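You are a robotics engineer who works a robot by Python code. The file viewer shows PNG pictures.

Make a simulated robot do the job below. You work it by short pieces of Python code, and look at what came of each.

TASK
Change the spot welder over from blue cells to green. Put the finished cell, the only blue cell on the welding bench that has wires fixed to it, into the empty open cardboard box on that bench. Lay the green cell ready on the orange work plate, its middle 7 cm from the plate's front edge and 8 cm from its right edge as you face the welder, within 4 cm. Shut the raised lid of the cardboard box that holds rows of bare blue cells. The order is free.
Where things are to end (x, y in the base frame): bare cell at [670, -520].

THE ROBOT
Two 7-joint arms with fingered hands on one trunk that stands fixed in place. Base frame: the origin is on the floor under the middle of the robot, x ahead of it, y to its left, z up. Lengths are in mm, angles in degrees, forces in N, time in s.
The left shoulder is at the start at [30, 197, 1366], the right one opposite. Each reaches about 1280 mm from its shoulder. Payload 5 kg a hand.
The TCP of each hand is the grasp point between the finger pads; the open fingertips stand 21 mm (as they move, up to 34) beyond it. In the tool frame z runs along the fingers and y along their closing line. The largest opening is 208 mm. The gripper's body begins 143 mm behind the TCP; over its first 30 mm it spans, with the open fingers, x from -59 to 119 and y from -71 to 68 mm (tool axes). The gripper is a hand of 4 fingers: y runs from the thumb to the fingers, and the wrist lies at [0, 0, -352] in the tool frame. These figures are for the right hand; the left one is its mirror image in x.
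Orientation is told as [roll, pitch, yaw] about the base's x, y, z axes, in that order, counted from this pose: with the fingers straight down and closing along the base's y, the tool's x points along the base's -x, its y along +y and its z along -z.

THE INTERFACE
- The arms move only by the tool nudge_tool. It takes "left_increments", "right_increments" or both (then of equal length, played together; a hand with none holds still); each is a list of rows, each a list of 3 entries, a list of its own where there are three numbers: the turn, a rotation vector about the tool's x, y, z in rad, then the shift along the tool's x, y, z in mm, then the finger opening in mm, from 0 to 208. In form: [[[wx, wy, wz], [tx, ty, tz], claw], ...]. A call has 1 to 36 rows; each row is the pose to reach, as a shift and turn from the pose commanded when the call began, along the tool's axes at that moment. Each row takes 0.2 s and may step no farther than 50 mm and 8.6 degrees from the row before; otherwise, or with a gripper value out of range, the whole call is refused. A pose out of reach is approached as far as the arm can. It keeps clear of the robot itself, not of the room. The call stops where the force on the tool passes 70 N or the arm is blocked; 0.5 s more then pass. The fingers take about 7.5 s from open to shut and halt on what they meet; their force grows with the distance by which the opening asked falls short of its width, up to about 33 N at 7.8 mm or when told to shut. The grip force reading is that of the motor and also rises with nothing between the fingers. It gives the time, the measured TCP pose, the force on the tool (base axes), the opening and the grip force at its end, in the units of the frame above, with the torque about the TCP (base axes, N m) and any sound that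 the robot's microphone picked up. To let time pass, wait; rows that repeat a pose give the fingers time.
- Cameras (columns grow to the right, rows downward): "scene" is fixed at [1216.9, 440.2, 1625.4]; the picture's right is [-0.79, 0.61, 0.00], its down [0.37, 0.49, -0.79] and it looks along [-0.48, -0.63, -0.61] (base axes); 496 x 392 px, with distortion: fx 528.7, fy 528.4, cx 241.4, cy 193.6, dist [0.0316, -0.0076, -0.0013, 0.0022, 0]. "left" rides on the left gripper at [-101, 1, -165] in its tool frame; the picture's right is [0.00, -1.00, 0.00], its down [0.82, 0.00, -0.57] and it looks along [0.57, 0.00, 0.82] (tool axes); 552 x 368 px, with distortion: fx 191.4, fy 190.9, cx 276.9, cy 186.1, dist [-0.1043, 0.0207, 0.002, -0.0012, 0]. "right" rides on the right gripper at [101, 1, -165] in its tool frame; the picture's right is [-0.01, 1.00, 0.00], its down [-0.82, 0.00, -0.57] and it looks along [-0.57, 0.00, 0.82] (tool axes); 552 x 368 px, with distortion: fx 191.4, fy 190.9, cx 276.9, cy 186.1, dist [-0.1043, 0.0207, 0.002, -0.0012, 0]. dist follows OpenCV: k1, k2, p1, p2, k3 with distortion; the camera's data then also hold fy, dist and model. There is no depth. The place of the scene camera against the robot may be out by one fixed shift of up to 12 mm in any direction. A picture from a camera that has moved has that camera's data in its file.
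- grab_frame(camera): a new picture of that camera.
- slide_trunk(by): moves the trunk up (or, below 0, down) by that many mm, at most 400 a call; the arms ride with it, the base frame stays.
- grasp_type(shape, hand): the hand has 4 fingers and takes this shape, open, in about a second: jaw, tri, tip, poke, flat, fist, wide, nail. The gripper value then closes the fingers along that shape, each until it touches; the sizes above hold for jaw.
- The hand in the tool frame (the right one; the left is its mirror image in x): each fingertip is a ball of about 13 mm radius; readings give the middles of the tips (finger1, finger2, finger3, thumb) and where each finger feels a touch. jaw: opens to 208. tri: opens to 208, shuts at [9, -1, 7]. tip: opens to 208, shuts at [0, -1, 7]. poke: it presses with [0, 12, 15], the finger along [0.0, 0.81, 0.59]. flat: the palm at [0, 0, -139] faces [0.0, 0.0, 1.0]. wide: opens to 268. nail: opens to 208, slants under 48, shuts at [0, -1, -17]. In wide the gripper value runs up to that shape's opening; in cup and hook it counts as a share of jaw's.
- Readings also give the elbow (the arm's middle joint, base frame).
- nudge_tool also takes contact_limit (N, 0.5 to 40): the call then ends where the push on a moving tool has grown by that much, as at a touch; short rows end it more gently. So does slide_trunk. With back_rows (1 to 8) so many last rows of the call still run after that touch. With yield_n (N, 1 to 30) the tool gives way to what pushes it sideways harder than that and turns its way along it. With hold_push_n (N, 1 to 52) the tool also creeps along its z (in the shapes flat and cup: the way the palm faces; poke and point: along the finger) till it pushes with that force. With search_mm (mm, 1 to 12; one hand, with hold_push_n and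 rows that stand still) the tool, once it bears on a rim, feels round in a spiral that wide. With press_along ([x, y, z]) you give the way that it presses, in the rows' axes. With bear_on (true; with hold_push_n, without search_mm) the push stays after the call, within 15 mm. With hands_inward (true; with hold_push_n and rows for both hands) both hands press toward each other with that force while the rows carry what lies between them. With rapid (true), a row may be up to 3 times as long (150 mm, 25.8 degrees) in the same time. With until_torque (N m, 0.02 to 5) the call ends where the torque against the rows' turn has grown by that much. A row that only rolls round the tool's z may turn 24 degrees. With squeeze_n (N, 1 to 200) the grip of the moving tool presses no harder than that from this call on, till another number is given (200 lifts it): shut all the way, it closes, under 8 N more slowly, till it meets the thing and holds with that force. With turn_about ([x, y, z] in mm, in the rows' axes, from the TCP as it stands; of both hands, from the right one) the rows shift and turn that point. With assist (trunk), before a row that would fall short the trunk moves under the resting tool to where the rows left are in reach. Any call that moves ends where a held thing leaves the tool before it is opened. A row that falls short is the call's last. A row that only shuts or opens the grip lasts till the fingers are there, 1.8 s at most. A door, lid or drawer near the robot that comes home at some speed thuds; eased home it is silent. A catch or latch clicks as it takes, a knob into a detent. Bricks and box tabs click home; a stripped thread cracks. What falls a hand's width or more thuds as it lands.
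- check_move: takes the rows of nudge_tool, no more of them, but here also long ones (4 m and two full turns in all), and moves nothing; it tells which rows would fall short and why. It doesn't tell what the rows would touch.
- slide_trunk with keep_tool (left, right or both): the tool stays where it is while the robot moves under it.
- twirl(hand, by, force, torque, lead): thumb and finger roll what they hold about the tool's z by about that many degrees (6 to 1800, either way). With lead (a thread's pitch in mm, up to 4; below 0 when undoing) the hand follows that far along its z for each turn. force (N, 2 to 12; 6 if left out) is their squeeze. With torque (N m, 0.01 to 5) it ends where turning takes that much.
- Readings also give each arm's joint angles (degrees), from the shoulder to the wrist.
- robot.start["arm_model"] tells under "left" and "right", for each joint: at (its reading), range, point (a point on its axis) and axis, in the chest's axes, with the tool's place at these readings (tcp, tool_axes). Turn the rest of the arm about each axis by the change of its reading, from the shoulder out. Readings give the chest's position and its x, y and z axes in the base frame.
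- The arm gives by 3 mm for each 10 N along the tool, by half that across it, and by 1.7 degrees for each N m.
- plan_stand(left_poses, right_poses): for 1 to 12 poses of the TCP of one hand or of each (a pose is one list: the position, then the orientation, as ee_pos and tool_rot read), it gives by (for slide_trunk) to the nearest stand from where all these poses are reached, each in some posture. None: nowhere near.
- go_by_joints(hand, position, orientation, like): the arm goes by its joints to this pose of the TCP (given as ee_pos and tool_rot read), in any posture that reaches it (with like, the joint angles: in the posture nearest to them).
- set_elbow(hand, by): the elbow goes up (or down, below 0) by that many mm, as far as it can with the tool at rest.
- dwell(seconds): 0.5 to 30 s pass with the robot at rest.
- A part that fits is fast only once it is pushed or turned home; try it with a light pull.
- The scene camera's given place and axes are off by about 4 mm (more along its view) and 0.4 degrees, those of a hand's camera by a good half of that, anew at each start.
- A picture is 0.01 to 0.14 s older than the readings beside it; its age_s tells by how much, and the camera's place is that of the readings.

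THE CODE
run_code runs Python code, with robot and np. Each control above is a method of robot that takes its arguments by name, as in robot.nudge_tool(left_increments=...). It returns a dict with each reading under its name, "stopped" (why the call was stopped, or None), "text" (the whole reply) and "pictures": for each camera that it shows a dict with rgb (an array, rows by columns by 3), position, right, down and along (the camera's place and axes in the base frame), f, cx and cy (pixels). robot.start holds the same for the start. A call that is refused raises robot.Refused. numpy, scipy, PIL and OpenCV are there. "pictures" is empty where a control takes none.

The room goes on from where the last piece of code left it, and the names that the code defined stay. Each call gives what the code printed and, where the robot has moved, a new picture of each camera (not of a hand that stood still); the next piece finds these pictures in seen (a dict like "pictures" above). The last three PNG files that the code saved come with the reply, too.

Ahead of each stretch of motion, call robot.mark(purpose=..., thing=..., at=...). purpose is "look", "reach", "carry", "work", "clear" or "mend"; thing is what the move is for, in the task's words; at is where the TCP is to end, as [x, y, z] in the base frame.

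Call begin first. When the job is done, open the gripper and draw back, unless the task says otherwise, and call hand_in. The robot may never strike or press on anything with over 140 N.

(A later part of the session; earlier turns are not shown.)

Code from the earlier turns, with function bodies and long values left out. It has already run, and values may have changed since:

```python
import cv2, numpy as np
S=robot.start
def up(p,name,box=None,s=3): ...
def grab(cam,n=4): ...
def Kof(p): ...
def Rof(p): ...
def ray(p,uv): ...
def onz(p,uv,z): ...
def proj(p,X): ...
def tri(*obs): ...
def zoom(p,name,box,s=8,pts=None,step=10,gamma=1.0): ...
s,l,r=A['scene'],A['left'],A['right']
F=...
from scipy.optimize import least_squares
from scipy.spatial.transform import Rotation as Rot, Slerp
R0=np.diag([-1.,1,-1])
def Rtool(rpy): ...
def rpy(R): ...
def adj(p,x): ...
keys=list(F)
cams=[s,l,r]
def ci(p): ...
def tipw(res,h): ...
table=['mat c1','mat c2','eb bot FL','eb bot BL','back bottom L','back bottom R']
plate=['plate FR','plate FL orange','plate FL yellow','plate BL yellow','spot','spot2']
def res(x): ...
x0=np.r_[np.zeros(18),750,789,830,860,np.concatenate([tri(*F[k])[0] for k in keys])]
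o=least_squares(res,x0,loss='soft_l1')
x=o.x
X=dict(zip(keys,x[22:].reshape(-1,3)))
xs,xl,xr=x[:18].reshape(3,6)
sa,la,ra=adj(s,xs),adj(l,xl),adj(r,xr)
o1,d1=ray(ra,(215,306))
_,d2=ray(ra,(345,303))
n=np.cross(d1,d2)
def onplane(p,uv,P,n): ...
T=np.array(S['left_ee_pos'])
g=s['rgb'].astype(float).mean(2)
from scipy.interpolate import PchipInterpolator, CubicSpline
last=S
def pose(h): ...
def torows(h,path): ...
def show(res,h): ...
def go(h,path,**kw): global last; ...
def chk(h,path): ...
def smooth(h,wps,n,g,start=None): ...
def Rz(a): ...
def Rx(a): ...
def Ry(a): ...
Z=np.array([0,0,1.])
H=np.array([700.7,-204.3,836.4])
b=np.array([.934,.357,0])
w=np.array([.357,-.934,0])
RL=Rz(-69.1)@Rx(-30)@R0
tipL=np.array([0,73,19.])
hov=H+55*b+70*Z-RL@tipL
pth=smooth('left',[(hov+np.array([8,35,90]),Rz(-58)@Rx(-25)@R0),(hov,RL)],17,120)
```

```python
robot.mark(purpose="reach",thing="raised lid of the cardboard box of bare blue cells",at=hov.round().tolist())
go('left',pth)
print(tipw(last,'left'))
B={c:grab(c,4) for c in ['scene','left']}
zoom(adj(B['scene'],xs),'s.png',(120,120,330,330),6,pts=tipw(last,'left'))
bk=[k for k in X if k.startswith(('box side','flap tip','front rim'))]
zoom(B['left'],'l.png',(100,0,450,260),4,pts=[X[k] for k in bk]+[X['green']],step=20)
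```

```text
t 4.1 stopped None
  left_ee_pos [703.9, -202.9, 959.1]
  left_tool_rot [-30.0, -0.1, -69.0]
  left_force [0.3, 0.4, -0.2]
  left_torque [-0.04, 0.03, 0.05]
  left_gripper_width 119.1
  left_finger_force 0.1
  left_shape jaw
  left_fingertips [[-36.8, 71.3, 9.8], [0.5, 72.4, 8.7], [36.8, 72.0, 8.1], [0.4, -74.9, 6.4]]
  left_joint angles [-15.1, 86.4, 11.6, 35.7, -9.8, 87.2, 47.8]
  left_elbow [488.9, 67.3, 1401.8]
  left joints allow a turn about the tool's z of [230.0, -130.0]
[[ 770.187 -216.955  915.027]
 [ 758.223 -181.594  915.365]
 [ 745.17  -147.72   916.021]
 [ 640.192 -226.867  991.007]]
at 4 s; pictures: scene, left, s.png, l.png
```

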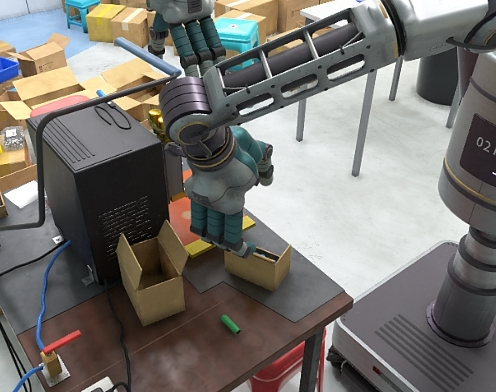

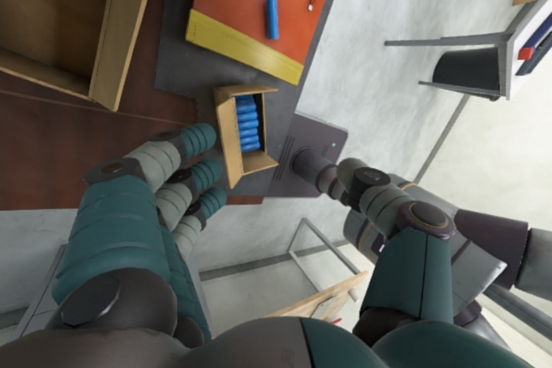

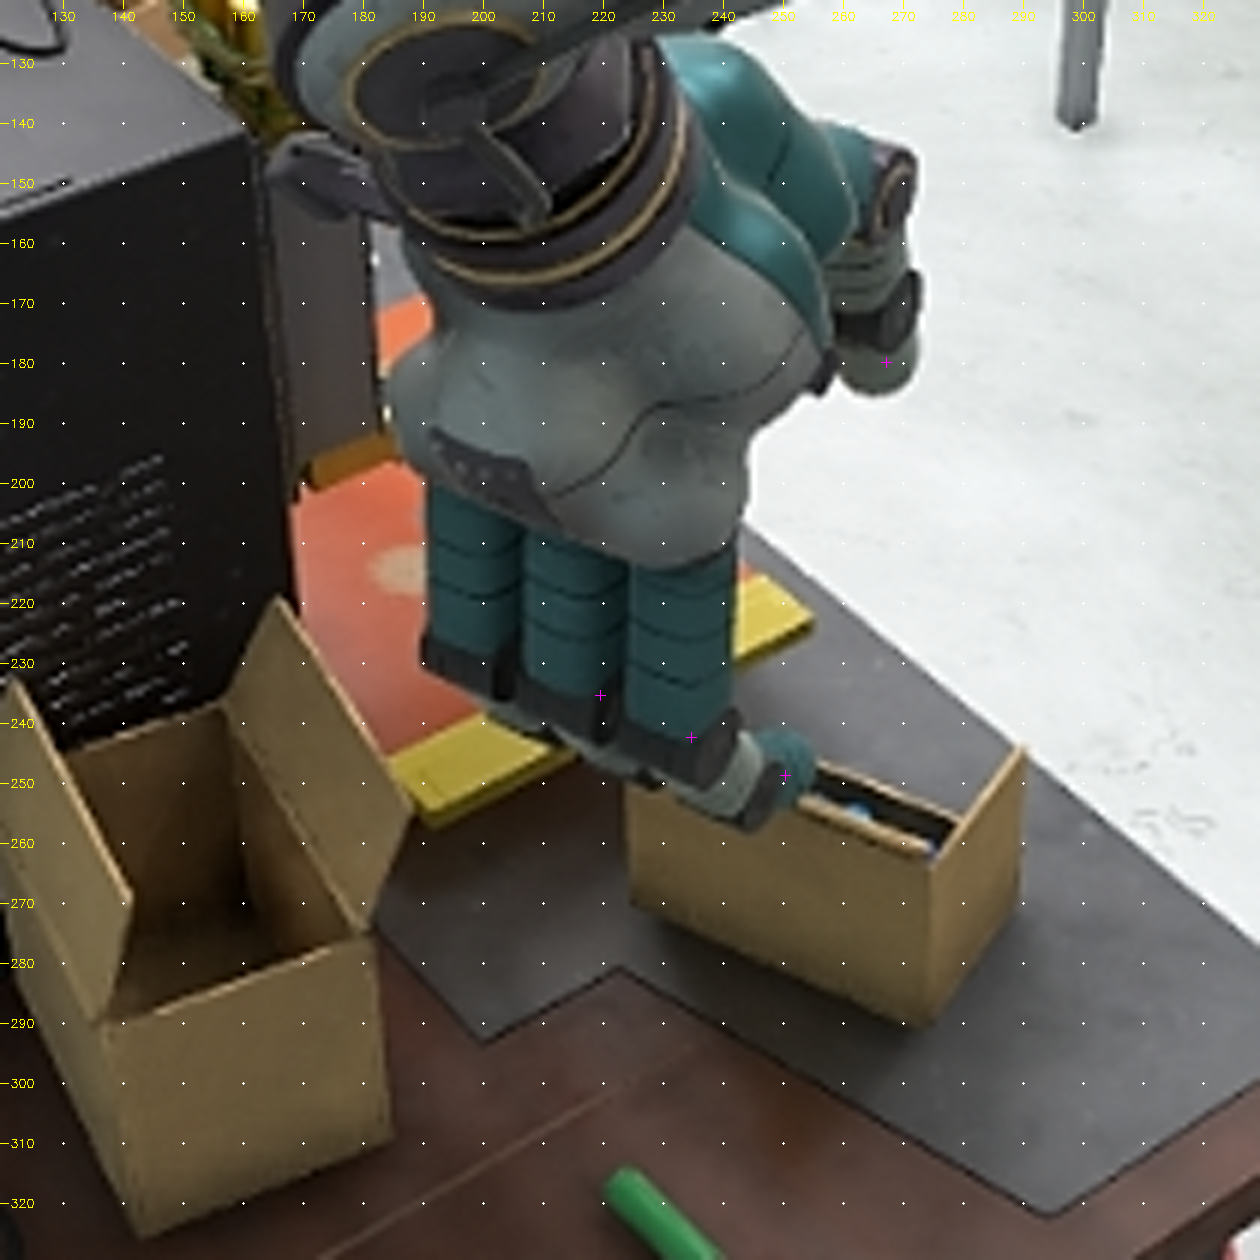

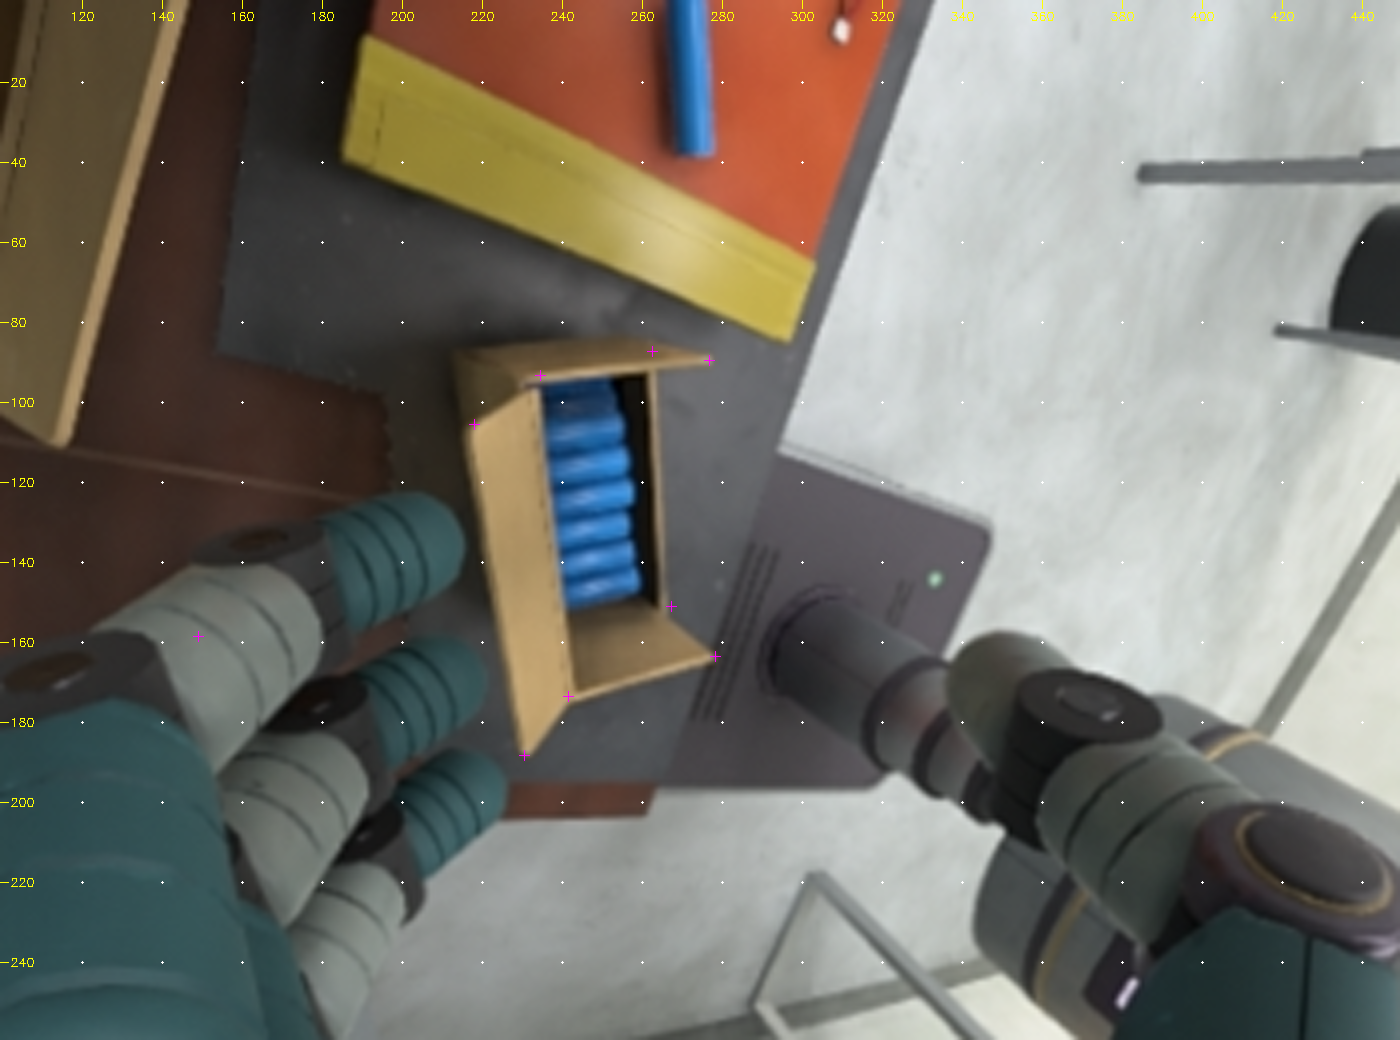

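```python
tipL=np.array([0,72,8.8])
def lidpose(bb,zz): return H+bb*b+zz*Z-7*w-RL@tipL
def arc(th,rc=34,off=14.5):
    t=np.radians(th); return lidpose(-rc*np.cos(t)+off*np.sin(t),rc*np.sin(t)+off*np.cos(t))
pts=[lidpose(*q) for q in [(60,72),(57,58),(54,42),(50,27),(44,17),(38,14)]]+[arc(t) for t in range(133,74,-8)]
robot.mark(purpose="work",thing="raised lid of the cardboard box of bare blue cells",at=arc(0).round().tolist())
go('left',[(p,RL,120) for p in pts],contact_limit=6)
B2={c:grab(c,3) for c in ['scene','left']}
zoom(adj(B2['scene'],xs),'s.png',(170,170,330,330),7,pts=[X[k] for k in bk]+[X['back bottom L'],X['back bottom R']])
zoom(B2['left'],'l.png',(100,0,450,260),4,pts=[X[k] for k in bk]+[X['back bottom R']],step=20)
```

```text
t 10.0 stopped None
  left_ee_pos [647.8, -216.1, 920.3]
  left_tool_rot [-30.0, -0.1, -69.3]
  left_force [-0.2, 0.2, -0.5]
  left_torque [-0.03, -0.07, 0.0]
  left_gripper_width 119.7
  left_finger_force 0.1
  left_shape jaw
  left_fingertips [[-37.2, 72.8, 8.9], [0.5, 72.4, 8.7], [36.8, 72.0, 8.1], [0.4, -74.9, 6.4]]
  left_joint angles [-14.0, 82.0, 12.9, 52.8, -11.3, 75.0, 50.6]
  left_elbow [492.2, 86.2, 1433.8]
  left joints allow a turn about the tool's z of [240.0, -140.0]
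at 10 s; pictures: scene, left, s.png, l.png
```

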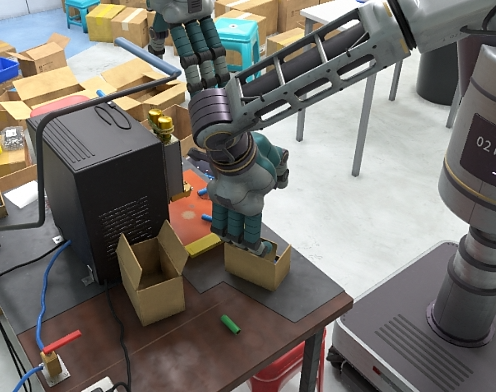

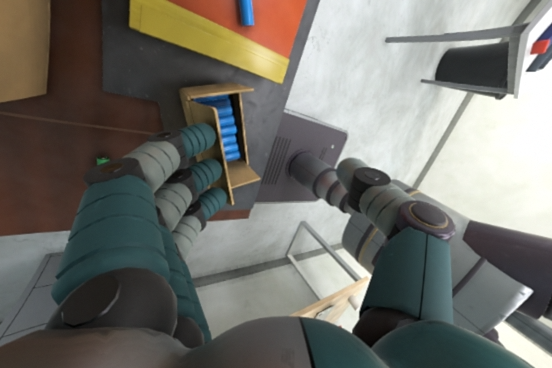

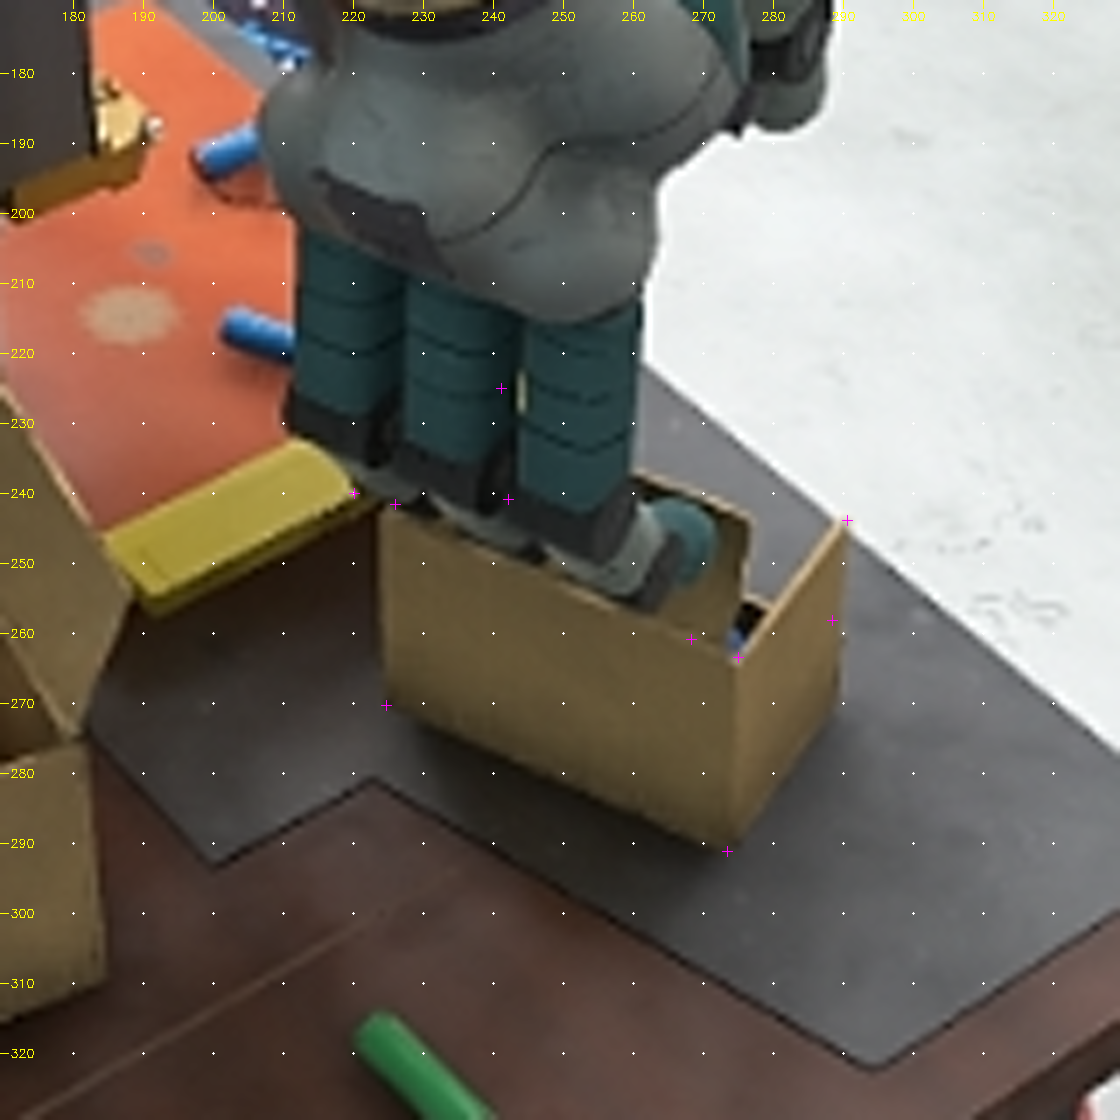

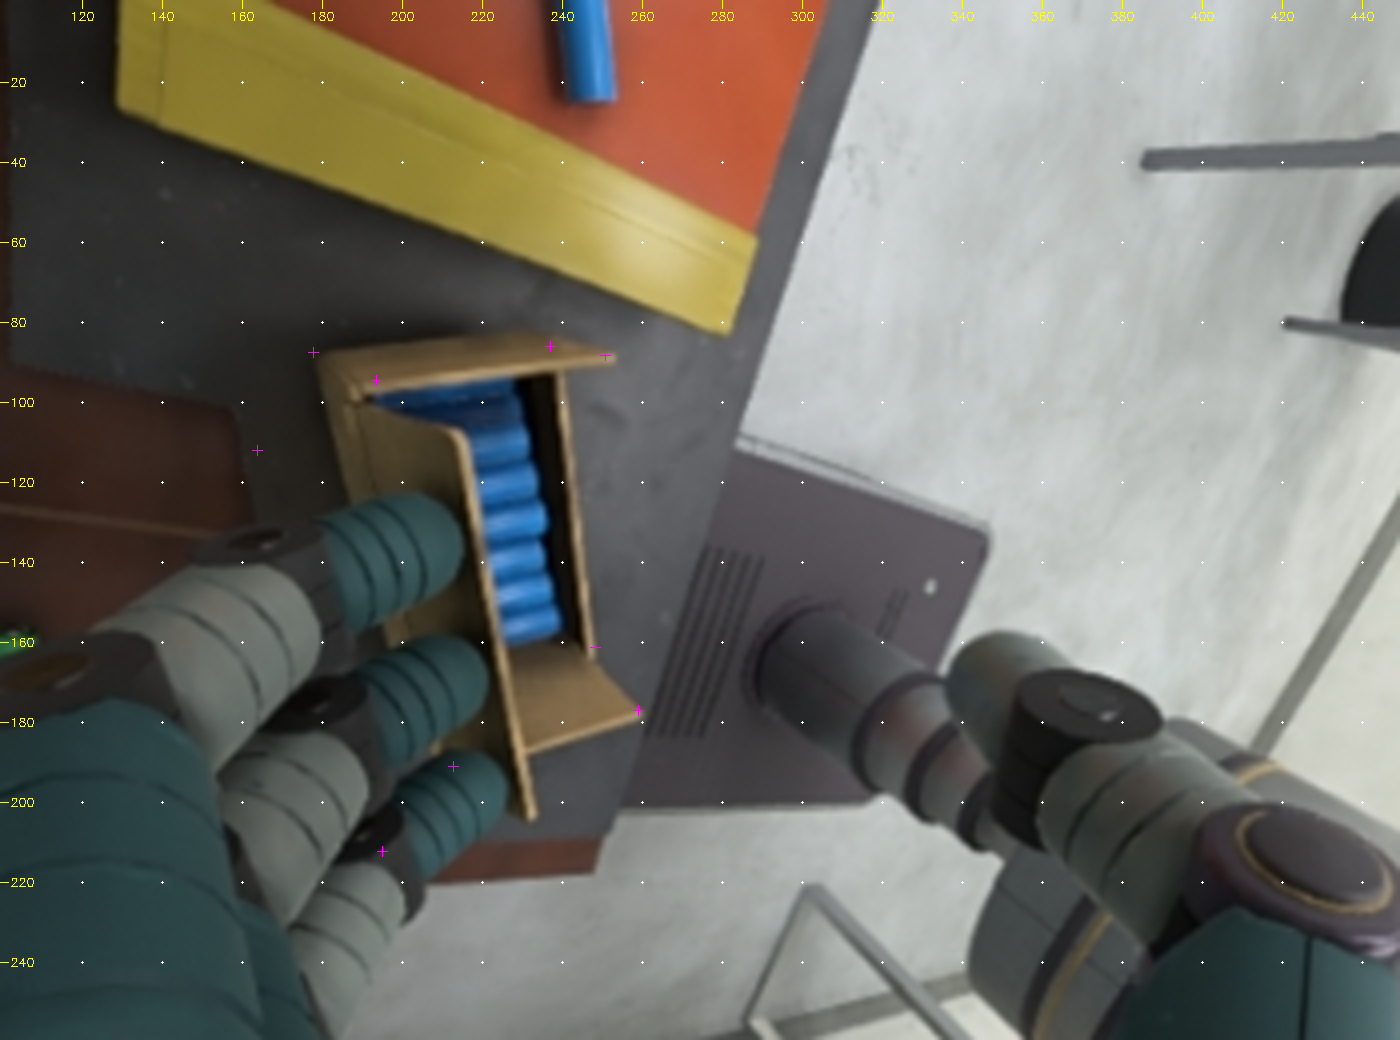

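```python
pts=[arc(t) for t in [69,61,53,45,37,29,22,16,11,7,4,1,-1,-3]]
go('left',[(p,RL,120) for p in pts],contact_limit=3)
print(last['text'][:300])
print([( (t-H)@b,(t-H)[2]) for t in tipw(last,'left')])
B3={c:grab(c,3) for c in ['scene','left']}
sh=[H-45.7*b+q*w for q in (-58,59)]
zoom(adj(B3['scene'],xs),'s.png',(200,200,310,310),10,pts=sh+[X['back bottom L'],X['back bottom R']])
zoom(B3['left'],'l.png',(110,50,290,240),6,pts=sh+[X['back bottom R']],step=20)
```

```text
t 12.7 stopped stopped in row 11 (left hand): the force on the tool changed by as much as was asked; the commanded pose now lies on the row's line, as far along as the tool got
  left_ee_pos [615.3, -229.6, 899.4]
  left_tool_rot [-30.0, 0.1, -68.8]
  left_force [-0.1, -0.1, 0.6]
  left_torque [0.01, 0.01, -0.02]
  left_gripper_width 119.7
  left_finger_force 0.0
  left_shape jaw
  left_fingertips [[-37.2, 72.2, 8.5], [0.5, 72.4, 8.7], [37.2, 73.5, 8.7], [0.4, -74.9, 6.4]]
  left_joint angles [-14.6, 80.9, 12.6, 59.6, -11.0, 69.2, 52.4]
  left_elbow [489.1, 86.6, 1445.1]
  left joints allow a turn about the tool's z of [240.0, -140.0]
  heard thud
  stopped in row 11 (left hand) the force on the tool changed by as much as was asked; the commanded pose now lies on the row's line, as far along as the tool got
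clock: 12.7
left_ee_pos: [615.3, -229.6, 899.4]
left_tool_rot: [-30.0, 0.1, -68.8]
left_force: [-0.1, -0.1, 0.6]
left_torque: [0.01, 0.01, -0.02]
left_gripper_width: 119.7
left_finger_force: 0.0
left_shape: jaw
left_fingertips: [[-37.2, 72.2, 8.5], [0.5, 72.4, 8.7], [37.2, 73.5, 8.7], [0.4, -74.9, 6
[(np.float64(-30.342485858908386), np.float64(19.473924047821356)), (np.float64(-30.45469009249479), np.float64(19.266518262573868)), (np.float64(-29.682652477613352), np.float64(18.780572651299963)), (np.float64(-156.8552361456398), np.float64(94.90808694933196))]
at 13 s; pictures: scene, left, s.png, l.png
```

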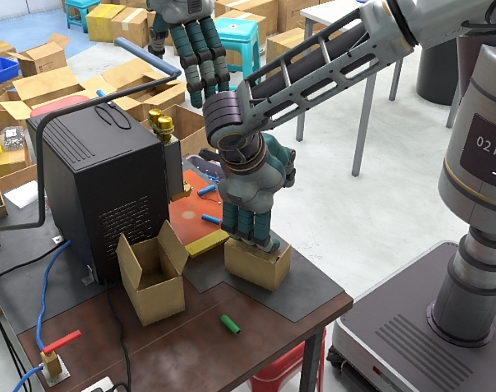

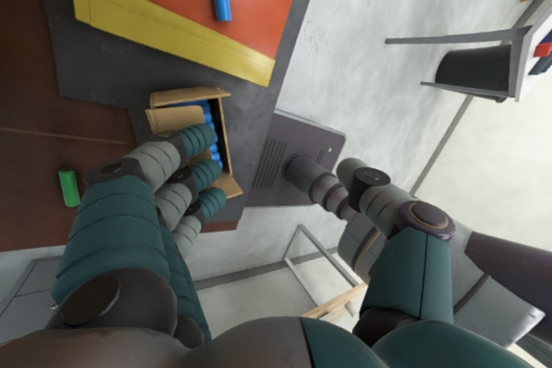

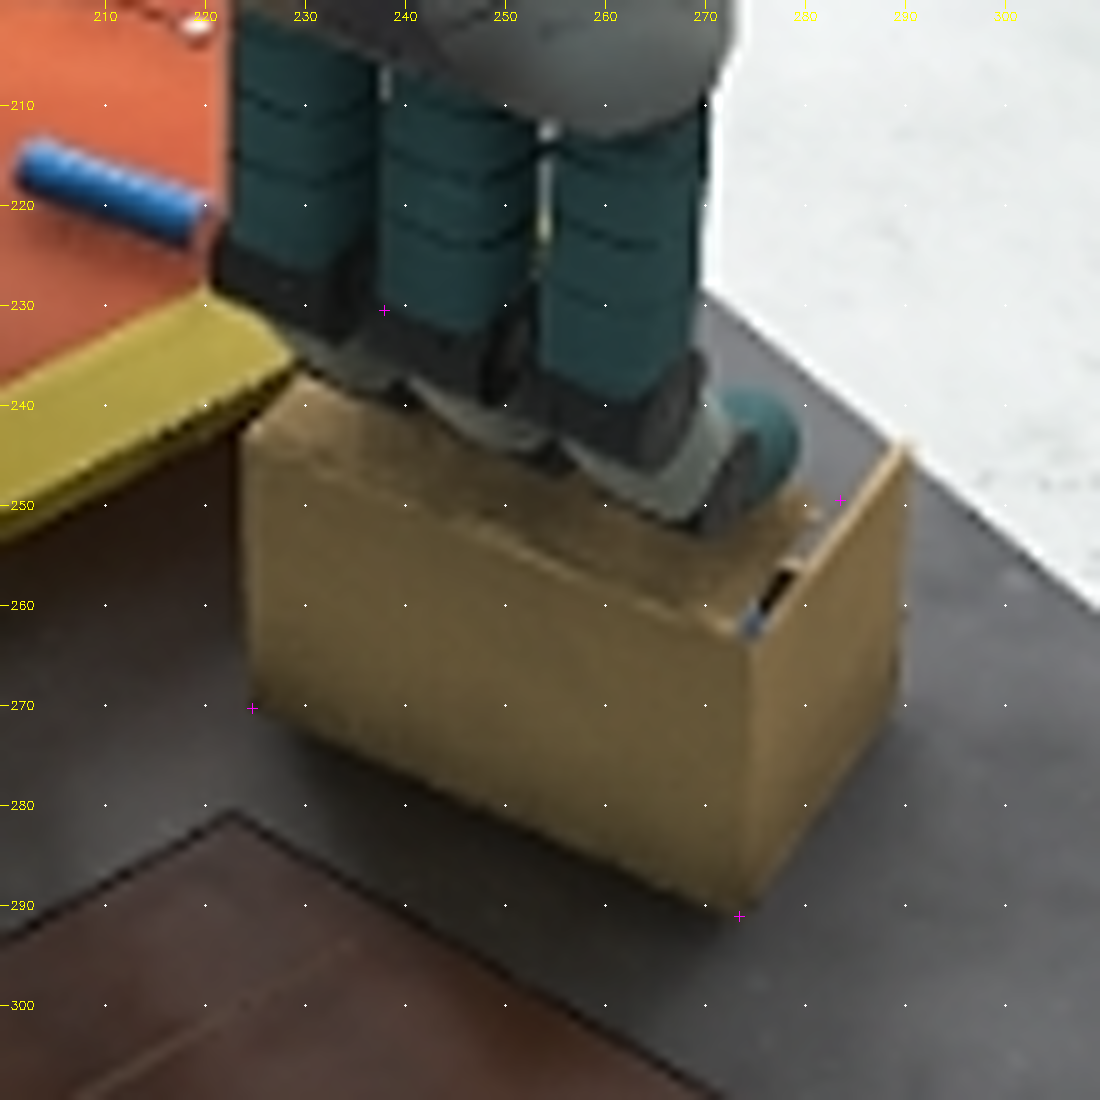

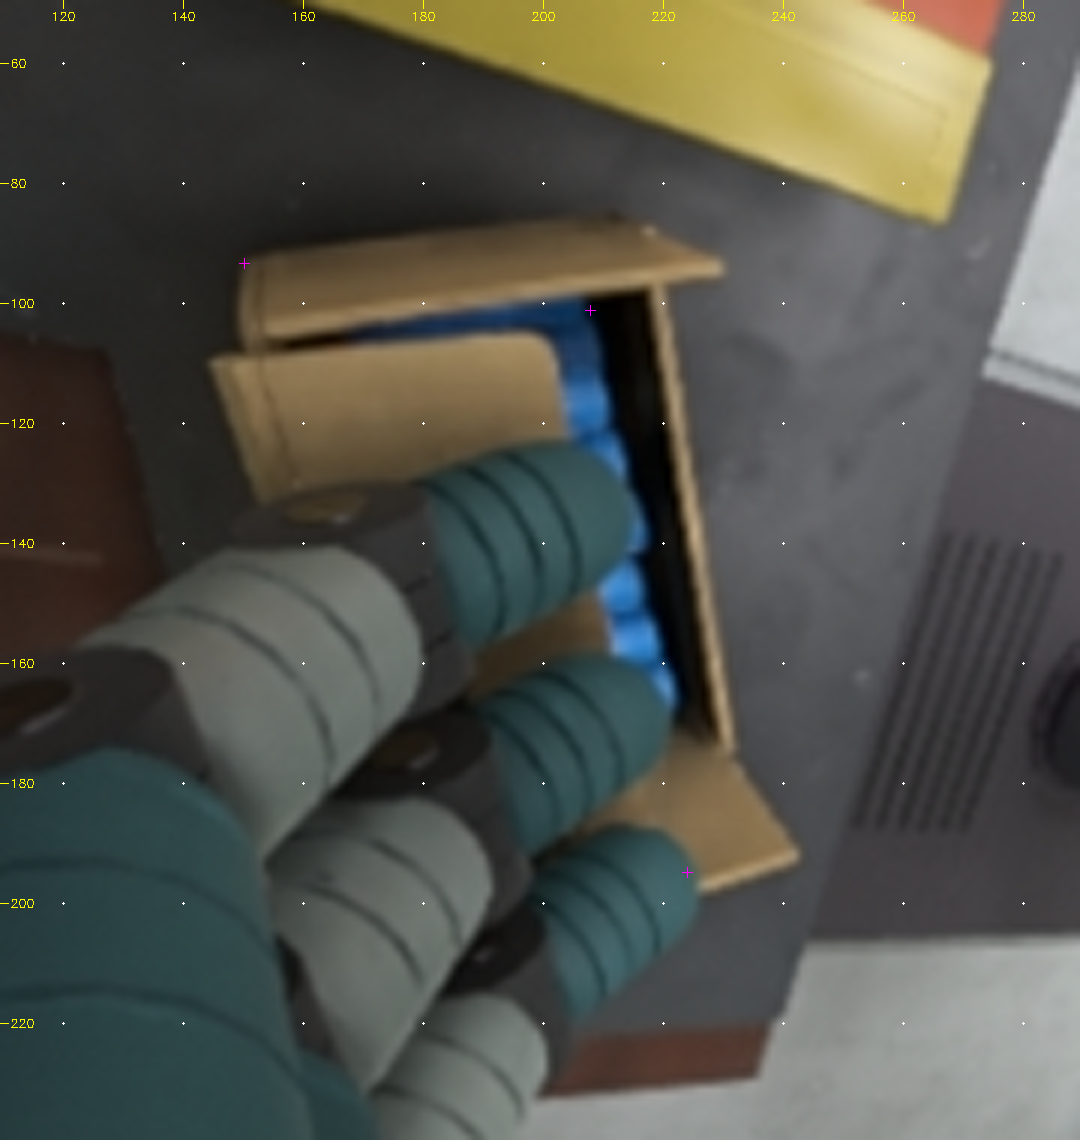

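```python
p=adj(B3['left'],xl*0)
def rel(P): return np.array([(P-H)@b,(P-H)@w,(P-H)[2]]).round(1)
for uv in [(145,109.3),(153,108.5),(175,106.8),(198,105),(202,110),(204,122),(210,150),(211,158)]: print(uv,rel(onz(p,uv,841.5)))
for uv in [(155,106),(190,100.5),(229.5,95.3),(242,192),(226,197.5)]: print('wall',uv,rel(onz(p,uv,836.4)))
print('tipR upright',rel(onplane(B2['left'],(214,106.5),H+55*w,w)),rel(onplane(B2['left'],(187,99.5),H+55*w,w)))
for uv in [(273,262.5),(281.8,251)]: print('scene lid',rel(onplane(sa,uv,H-58*w,w)))
for uv in [(275,263.5),(290,244)]: print('scene wall',rel(onplane(sa,uv,H-62*w,w)))
```

```text
(145, 109.3) [10.6 60.1  5.1]
(153, 108.5) [ 4.2 59.8  5.1]
(175, 106.8) [-14.2  58.6   5.1]
(198, 105) [-34.8  57.5   5.1]
(202, 110) [-37.7  52.4   5.1]
(204, 122) [-37.5  40.5   5.1]
(210, 150) [-38.3   9.7   5.1]
(211, 158) [-37.7   0.1   5.1]
wall (155, 106) [ 2.2 60.8  0. ]
wall (190, 100.5) [-29.   61.6   0. ]
wall (229.5, 95.3) [-68.4  62.5   0. ]
wall (242, 192) [-70.4 -62.1   0. ]
wall (226, 197.5) [-47.5 -63.    0. ]
tipR upright [-12.   55.   36.9] [  4.4  55.  -22.1]
scene lid [  2.  -58.    1.4]
scene lid [-37.1 -58.    2.8]
scene wall [  0.4 -62.   -0.9]
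scene wall [-68.  -62.    0.8]
at 13 s; pictures: none, as the robot has not moved
```

```python
zoom(B3['left'],'l0.png',(40,155,100,220),12)
p0,_=pose('left')
end=np.array([620,230,1100.]); Rend=Rz(-55)@Rx(-8)@R0
pth=smooth('left',[(p0+[0,8,60],RL),(end,Rend)],15,120)
chk('left',pth)
robot.mark(purpose="clear",thing="shut lid of the cardboard box of bare blue cells",at=end.tolist())
go('left',pth)
C={c:grab(c,5) for c in ['scene','right']}
zoom(C['scene'],'s.png',(190,200,310,345),8)
zoom(C['right'],'r.png',(290,80,460,175),8)
```

```text
every row is in reach
left fingertips at the last pose, as now bent (base frame): [[700.0, 240.0, 1081.0], [679.0, 270.0, 1081.0], [658.0, 301.0, 1081.0], [560.0, 187.0, 1104.0]]
rows 15 max step 66.5 4.1
Traceback (most recent call last):
  File "code13", line 8, in <module>
    go('left',pth)
    ~~^^^^^^^^^^^^
  File "code8", line 14, in go
    last=robot.nudge_tool(**{h+'_increments':torows(h,path)},**kw); show(last,h); return last
Refused: row 10 steps farther than a row can; nothing moved
at 13 s; pictures: scene, l0.png
```

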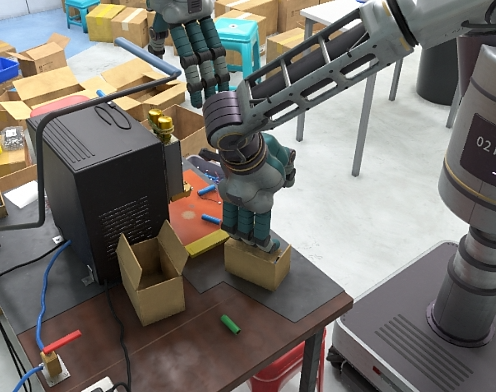

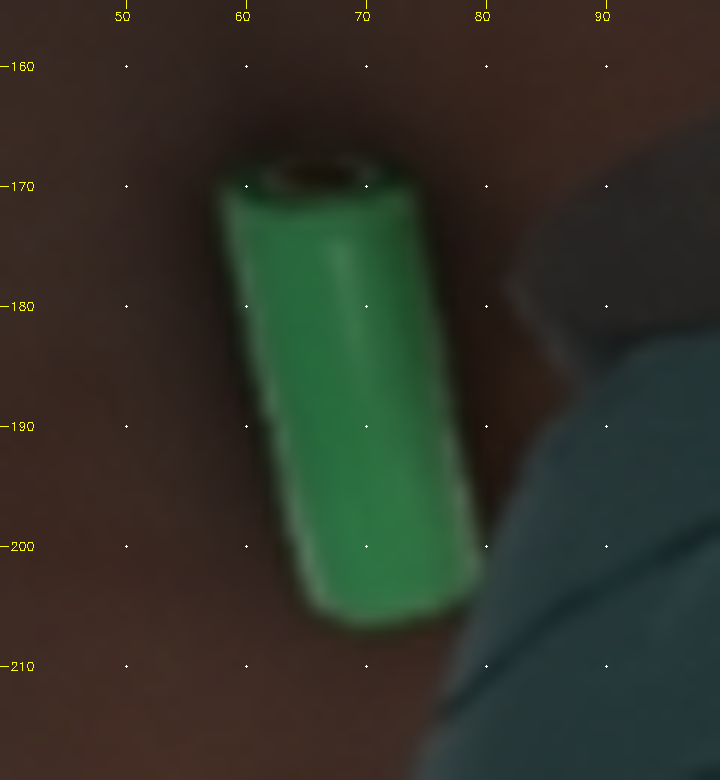

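```python
def smooth(h,wps,n,g,start=None):
    p0,Rr=start or pose(h)
    P=np.array([p0]+[w_[0] for w_ in wps],float); Rs=[Rr]+[w_[1] for w_ in wps]
    d=np.linalg.norm(np.diff(P,axis=0),axis=1); a=np.array([np.degrees(Rot.from_matrix(u.T@v).magnitude()) for u,v in zip(Rs,Rs[1:])])
    u=np.r_[0,np.cumsum(np.maximum(d,a*5.5)+1e-6)];u/=u[-1]
    rv=np.array([Rot.from_matrix(Rr.T@R).as_rotvec() for R in Rs])
    fp,fr=PchipInterpolator(u,P),PchipInterpolator(u,rv)
    uu=np.linspace(0,1,600)
    ds=np.maximum(np.linalg.norm(np.diff(fp(uu),axis=0),axis=1),5.5*np.degrees(np.linalg.norm(np.diff(fr(uu),axis=0),axis=1)))+1e-9
    ss=np.r_[0,np.cumsum(ds)]; ss/=ss[-1]
    k=np.arange(n)+.5; m=min(3.5,n/2); v=np.minimum(1,np.minimum(k,n-k)/m); t=np.interp(np.cumsum(v)/v.sum(),ss,uu)
    return [(fp(x),Rr@Rot.from_rotvec(fr(x)).as_matrix(),g) for x in t]
pth=smooth('left',[(p0+[0,8,60],RL),(end,Rend)],16,120)
chk('left',pth)
go('left',pth)
C={c:grab(c,5) for c in ['scene','right']}
zoom(C['scene'],'s.png',(190,200,310,345),8)
zoom(C['right'],'r.png',(290,80,460,175),8)
pl=adj(B3['left'],xl*0)
print(tri((pl,(65.8,169.2)),(la,(320.5,77.4)),(sa,(223.3,316.5))),tri((pl,(71.3,203.8)),(la,(301,77.4)),(sa,(237.7,331.3))))
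for z in (757,759): print(onz(pl,(65.8,169.2),z),onz(pl,(71.3,203.8),z),onz(pl,(60.3,187),z),onz(pl,(77.2,186),z))
```

```text
every row is in reach
left fingertips at the last pose, as now bent (base frame): [[700.0, 240.0, 1081.0], [679.0, 270.0, 1081.0], [658.0, 301.0, 1081.0], [560.0, 187.0, 1104.0]]
rows 16 max step 44.1 2.8
t 16.4 stopped None
  left_ee_pos [620.8, 230.5, 1099.1]
  left_tool_rot [-7.8, -0.2, -55.1]
  left_force [-1.1, 0.3, -0.3]
  left_torque [-0.05, 0.03, 0.02]
  left_gripper_width 119.6
  left_finger_force 0.0
  left_shape jaw
  left_fingertips [[-37.2, 73.2, 9.3], [-0.1, 72.8, 9.0], [37.2, 73.5, 8.7], [0.4, -74.9, 6.4]]
  left_joint angles [4.1, 31.2, 1.7, 104.2, -21.0, 52.1, 47.4]
  left_elbow [315.8, 344.3, 1725.0]
  left joints allow a turn about the tool's z of [250.0, -190.0]
(array([ 813.127, -151.678,  757.234]), [1.1, 0.3, 1.1]) (array([ 812.335, -101.356,  758.677]), [1.3, 1.2, 0.5])
[ 814.215 -152.014  757.   ] [ 813.746 -101.158  757.   ] [ 821.773 -126.723  757.   ] [ 805.307 -128.676  757.   ]
[ 813.62  -153.012  759.   ] [ 813.154 -102.513  759.   ] [ 821.125 -127.898  759.   ] [ 804.774 -129.837  759.   ]
at 16 s; pictures: scene, left, s.png, r.png
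```

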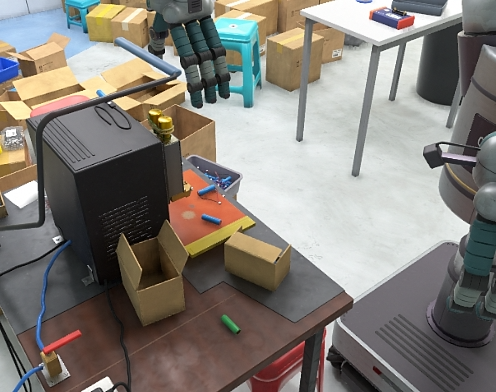

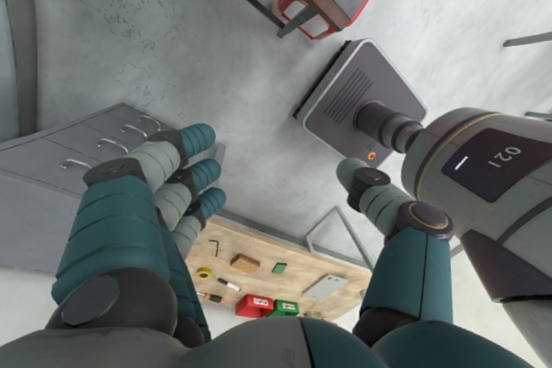

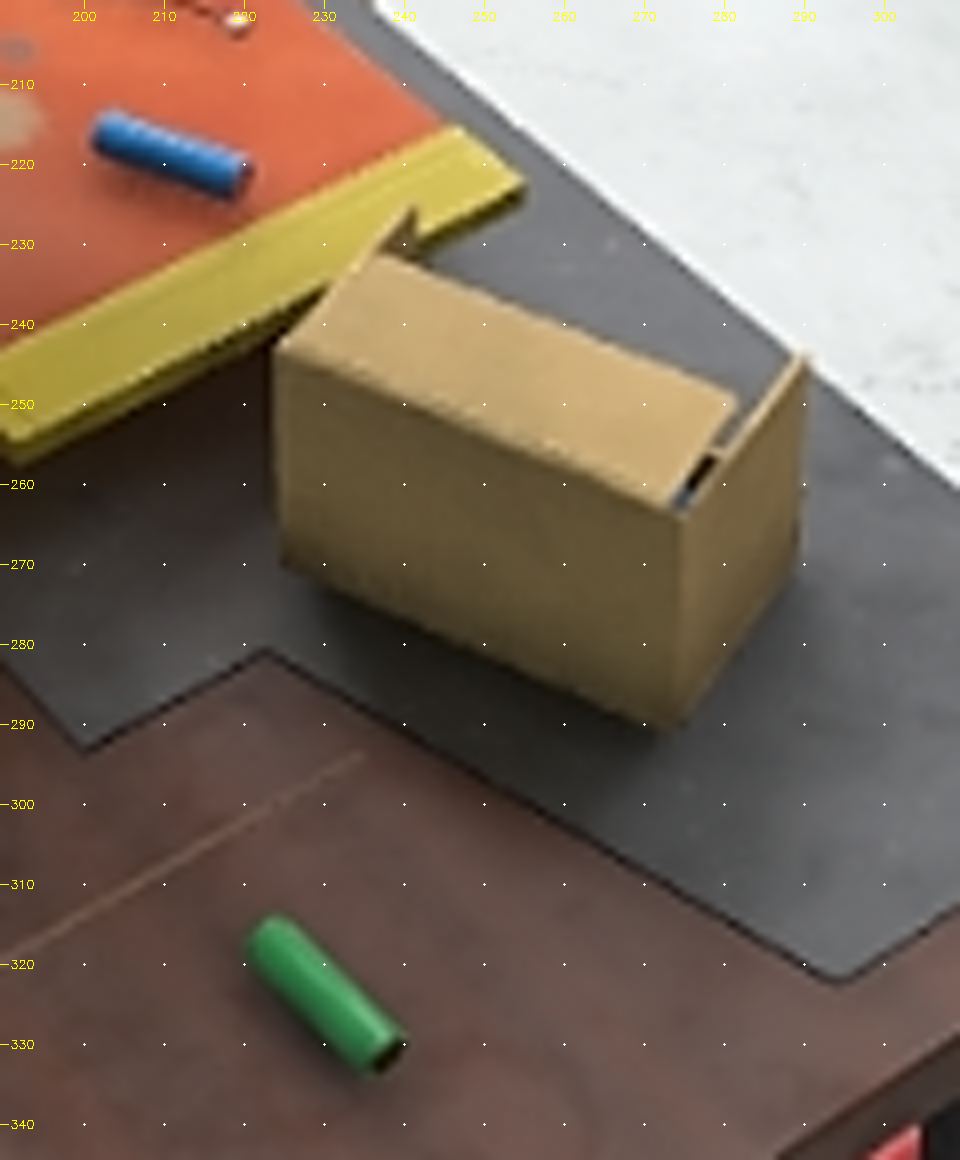

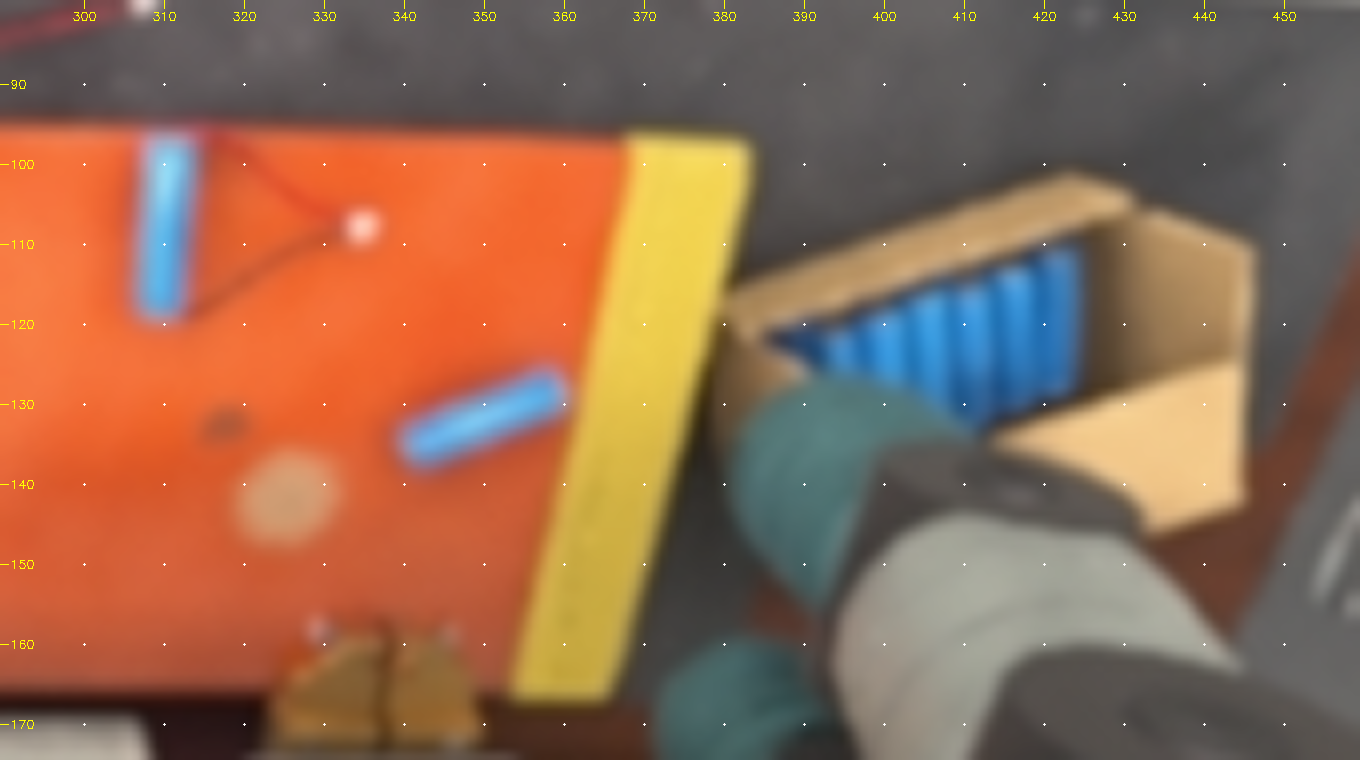

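```python
RW=Ry(-5)@R0
hov=np.array([621,-481,850.])
robot.mark(purpose="reach",thing="finished blue cell with wires",at=[627,-481,790])
last=robot.grasp_type(shape='nail',hand='right'); show(last,'right')
pth=smooth('right',[(np.array([612,-497,960.]),Ry(-4)@R0),(hov,RW)],30,26)
chk('right',pth)
go('right',pth)
D={c:grab(c,4) for c in ['scene','right']}
print(tipw(last,'right'))
zoom(adj(D['scene'],xs),'s.png',(130,0,330,230),6,pts=tipw(last,'right'))
zoom(D['right'],'r.png',(170,60,420,280),5,pts=[X[k] for k in ['wired front','wired back','plug','spot','spot2']],step=20)
```

```text
t 17.3 stopped None
  right_ee_pos [627.6, -557.1, 1093.4]
  right_tool_rot [0.2, 0.1, 0.0]
  right_force [0.2, 0.0, 0.0]
  right_torque [0.04, -0.01, -0.01]
  right_gripper_width 208.2
  right_finger_force 0.1
  right_shape nail
  right_fingertips [[37.4, 160.0, -16.0], [-0.3, 116.6, 9.1], [-37.5, 160.3, -16.0], [-0.2, -120.4, 6.2]]
  right_joint angles [19.7, 29.4, -11.0, 92.5, -15.8, 49.7, -109.5]
  right_elbow [283.3, -424.6, 1702.9]
every row is in reach
right fingertips at the last pose, as now bent (base frame): [[582.0, -321.0, 865.0], [621.0, -365.0, 843.0], [656.0, -321.0, 872.0], [621.0, -601.0, 847.0]]
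rows 30 max step 9.8 0.3
t 24.4 stopped None
  right_ee_pos [621.2, -482.3, 852.5]
  right_tool_rot [-0.2, -5.0, 0.2]
  right_force [1.1, 1.7, -0.1]
  right_torque [-0.01, 0.0, -0.01]
  right_gripper_width 28.1
  right_finger_force 0.2
  right_shape nail
  right_fingertips [[36.9, 164.8, -20.3], [-0.5, 26.3, -14.8], [-37.2, 164.9, -19.9], [-0.4, -29.2, -18.2]]
  right_joint angles [20.8, 46.7, -12.2, 102.6, -20.2, 18.1, -100.7]
  right_elbow [379.9, -434.8, 1600.3]
  right joints allow a turn about the tool's z of [340.0, -110.0]
[[ 582.146 -317.565  868.934]
 [ 620.324 -455.951  867.196]
 [ 655.998 -317.209  874.993]
 [ 620.105 -511.44   870.767]]
at 24 s; pictures: scene, right, s.png, r.png
```

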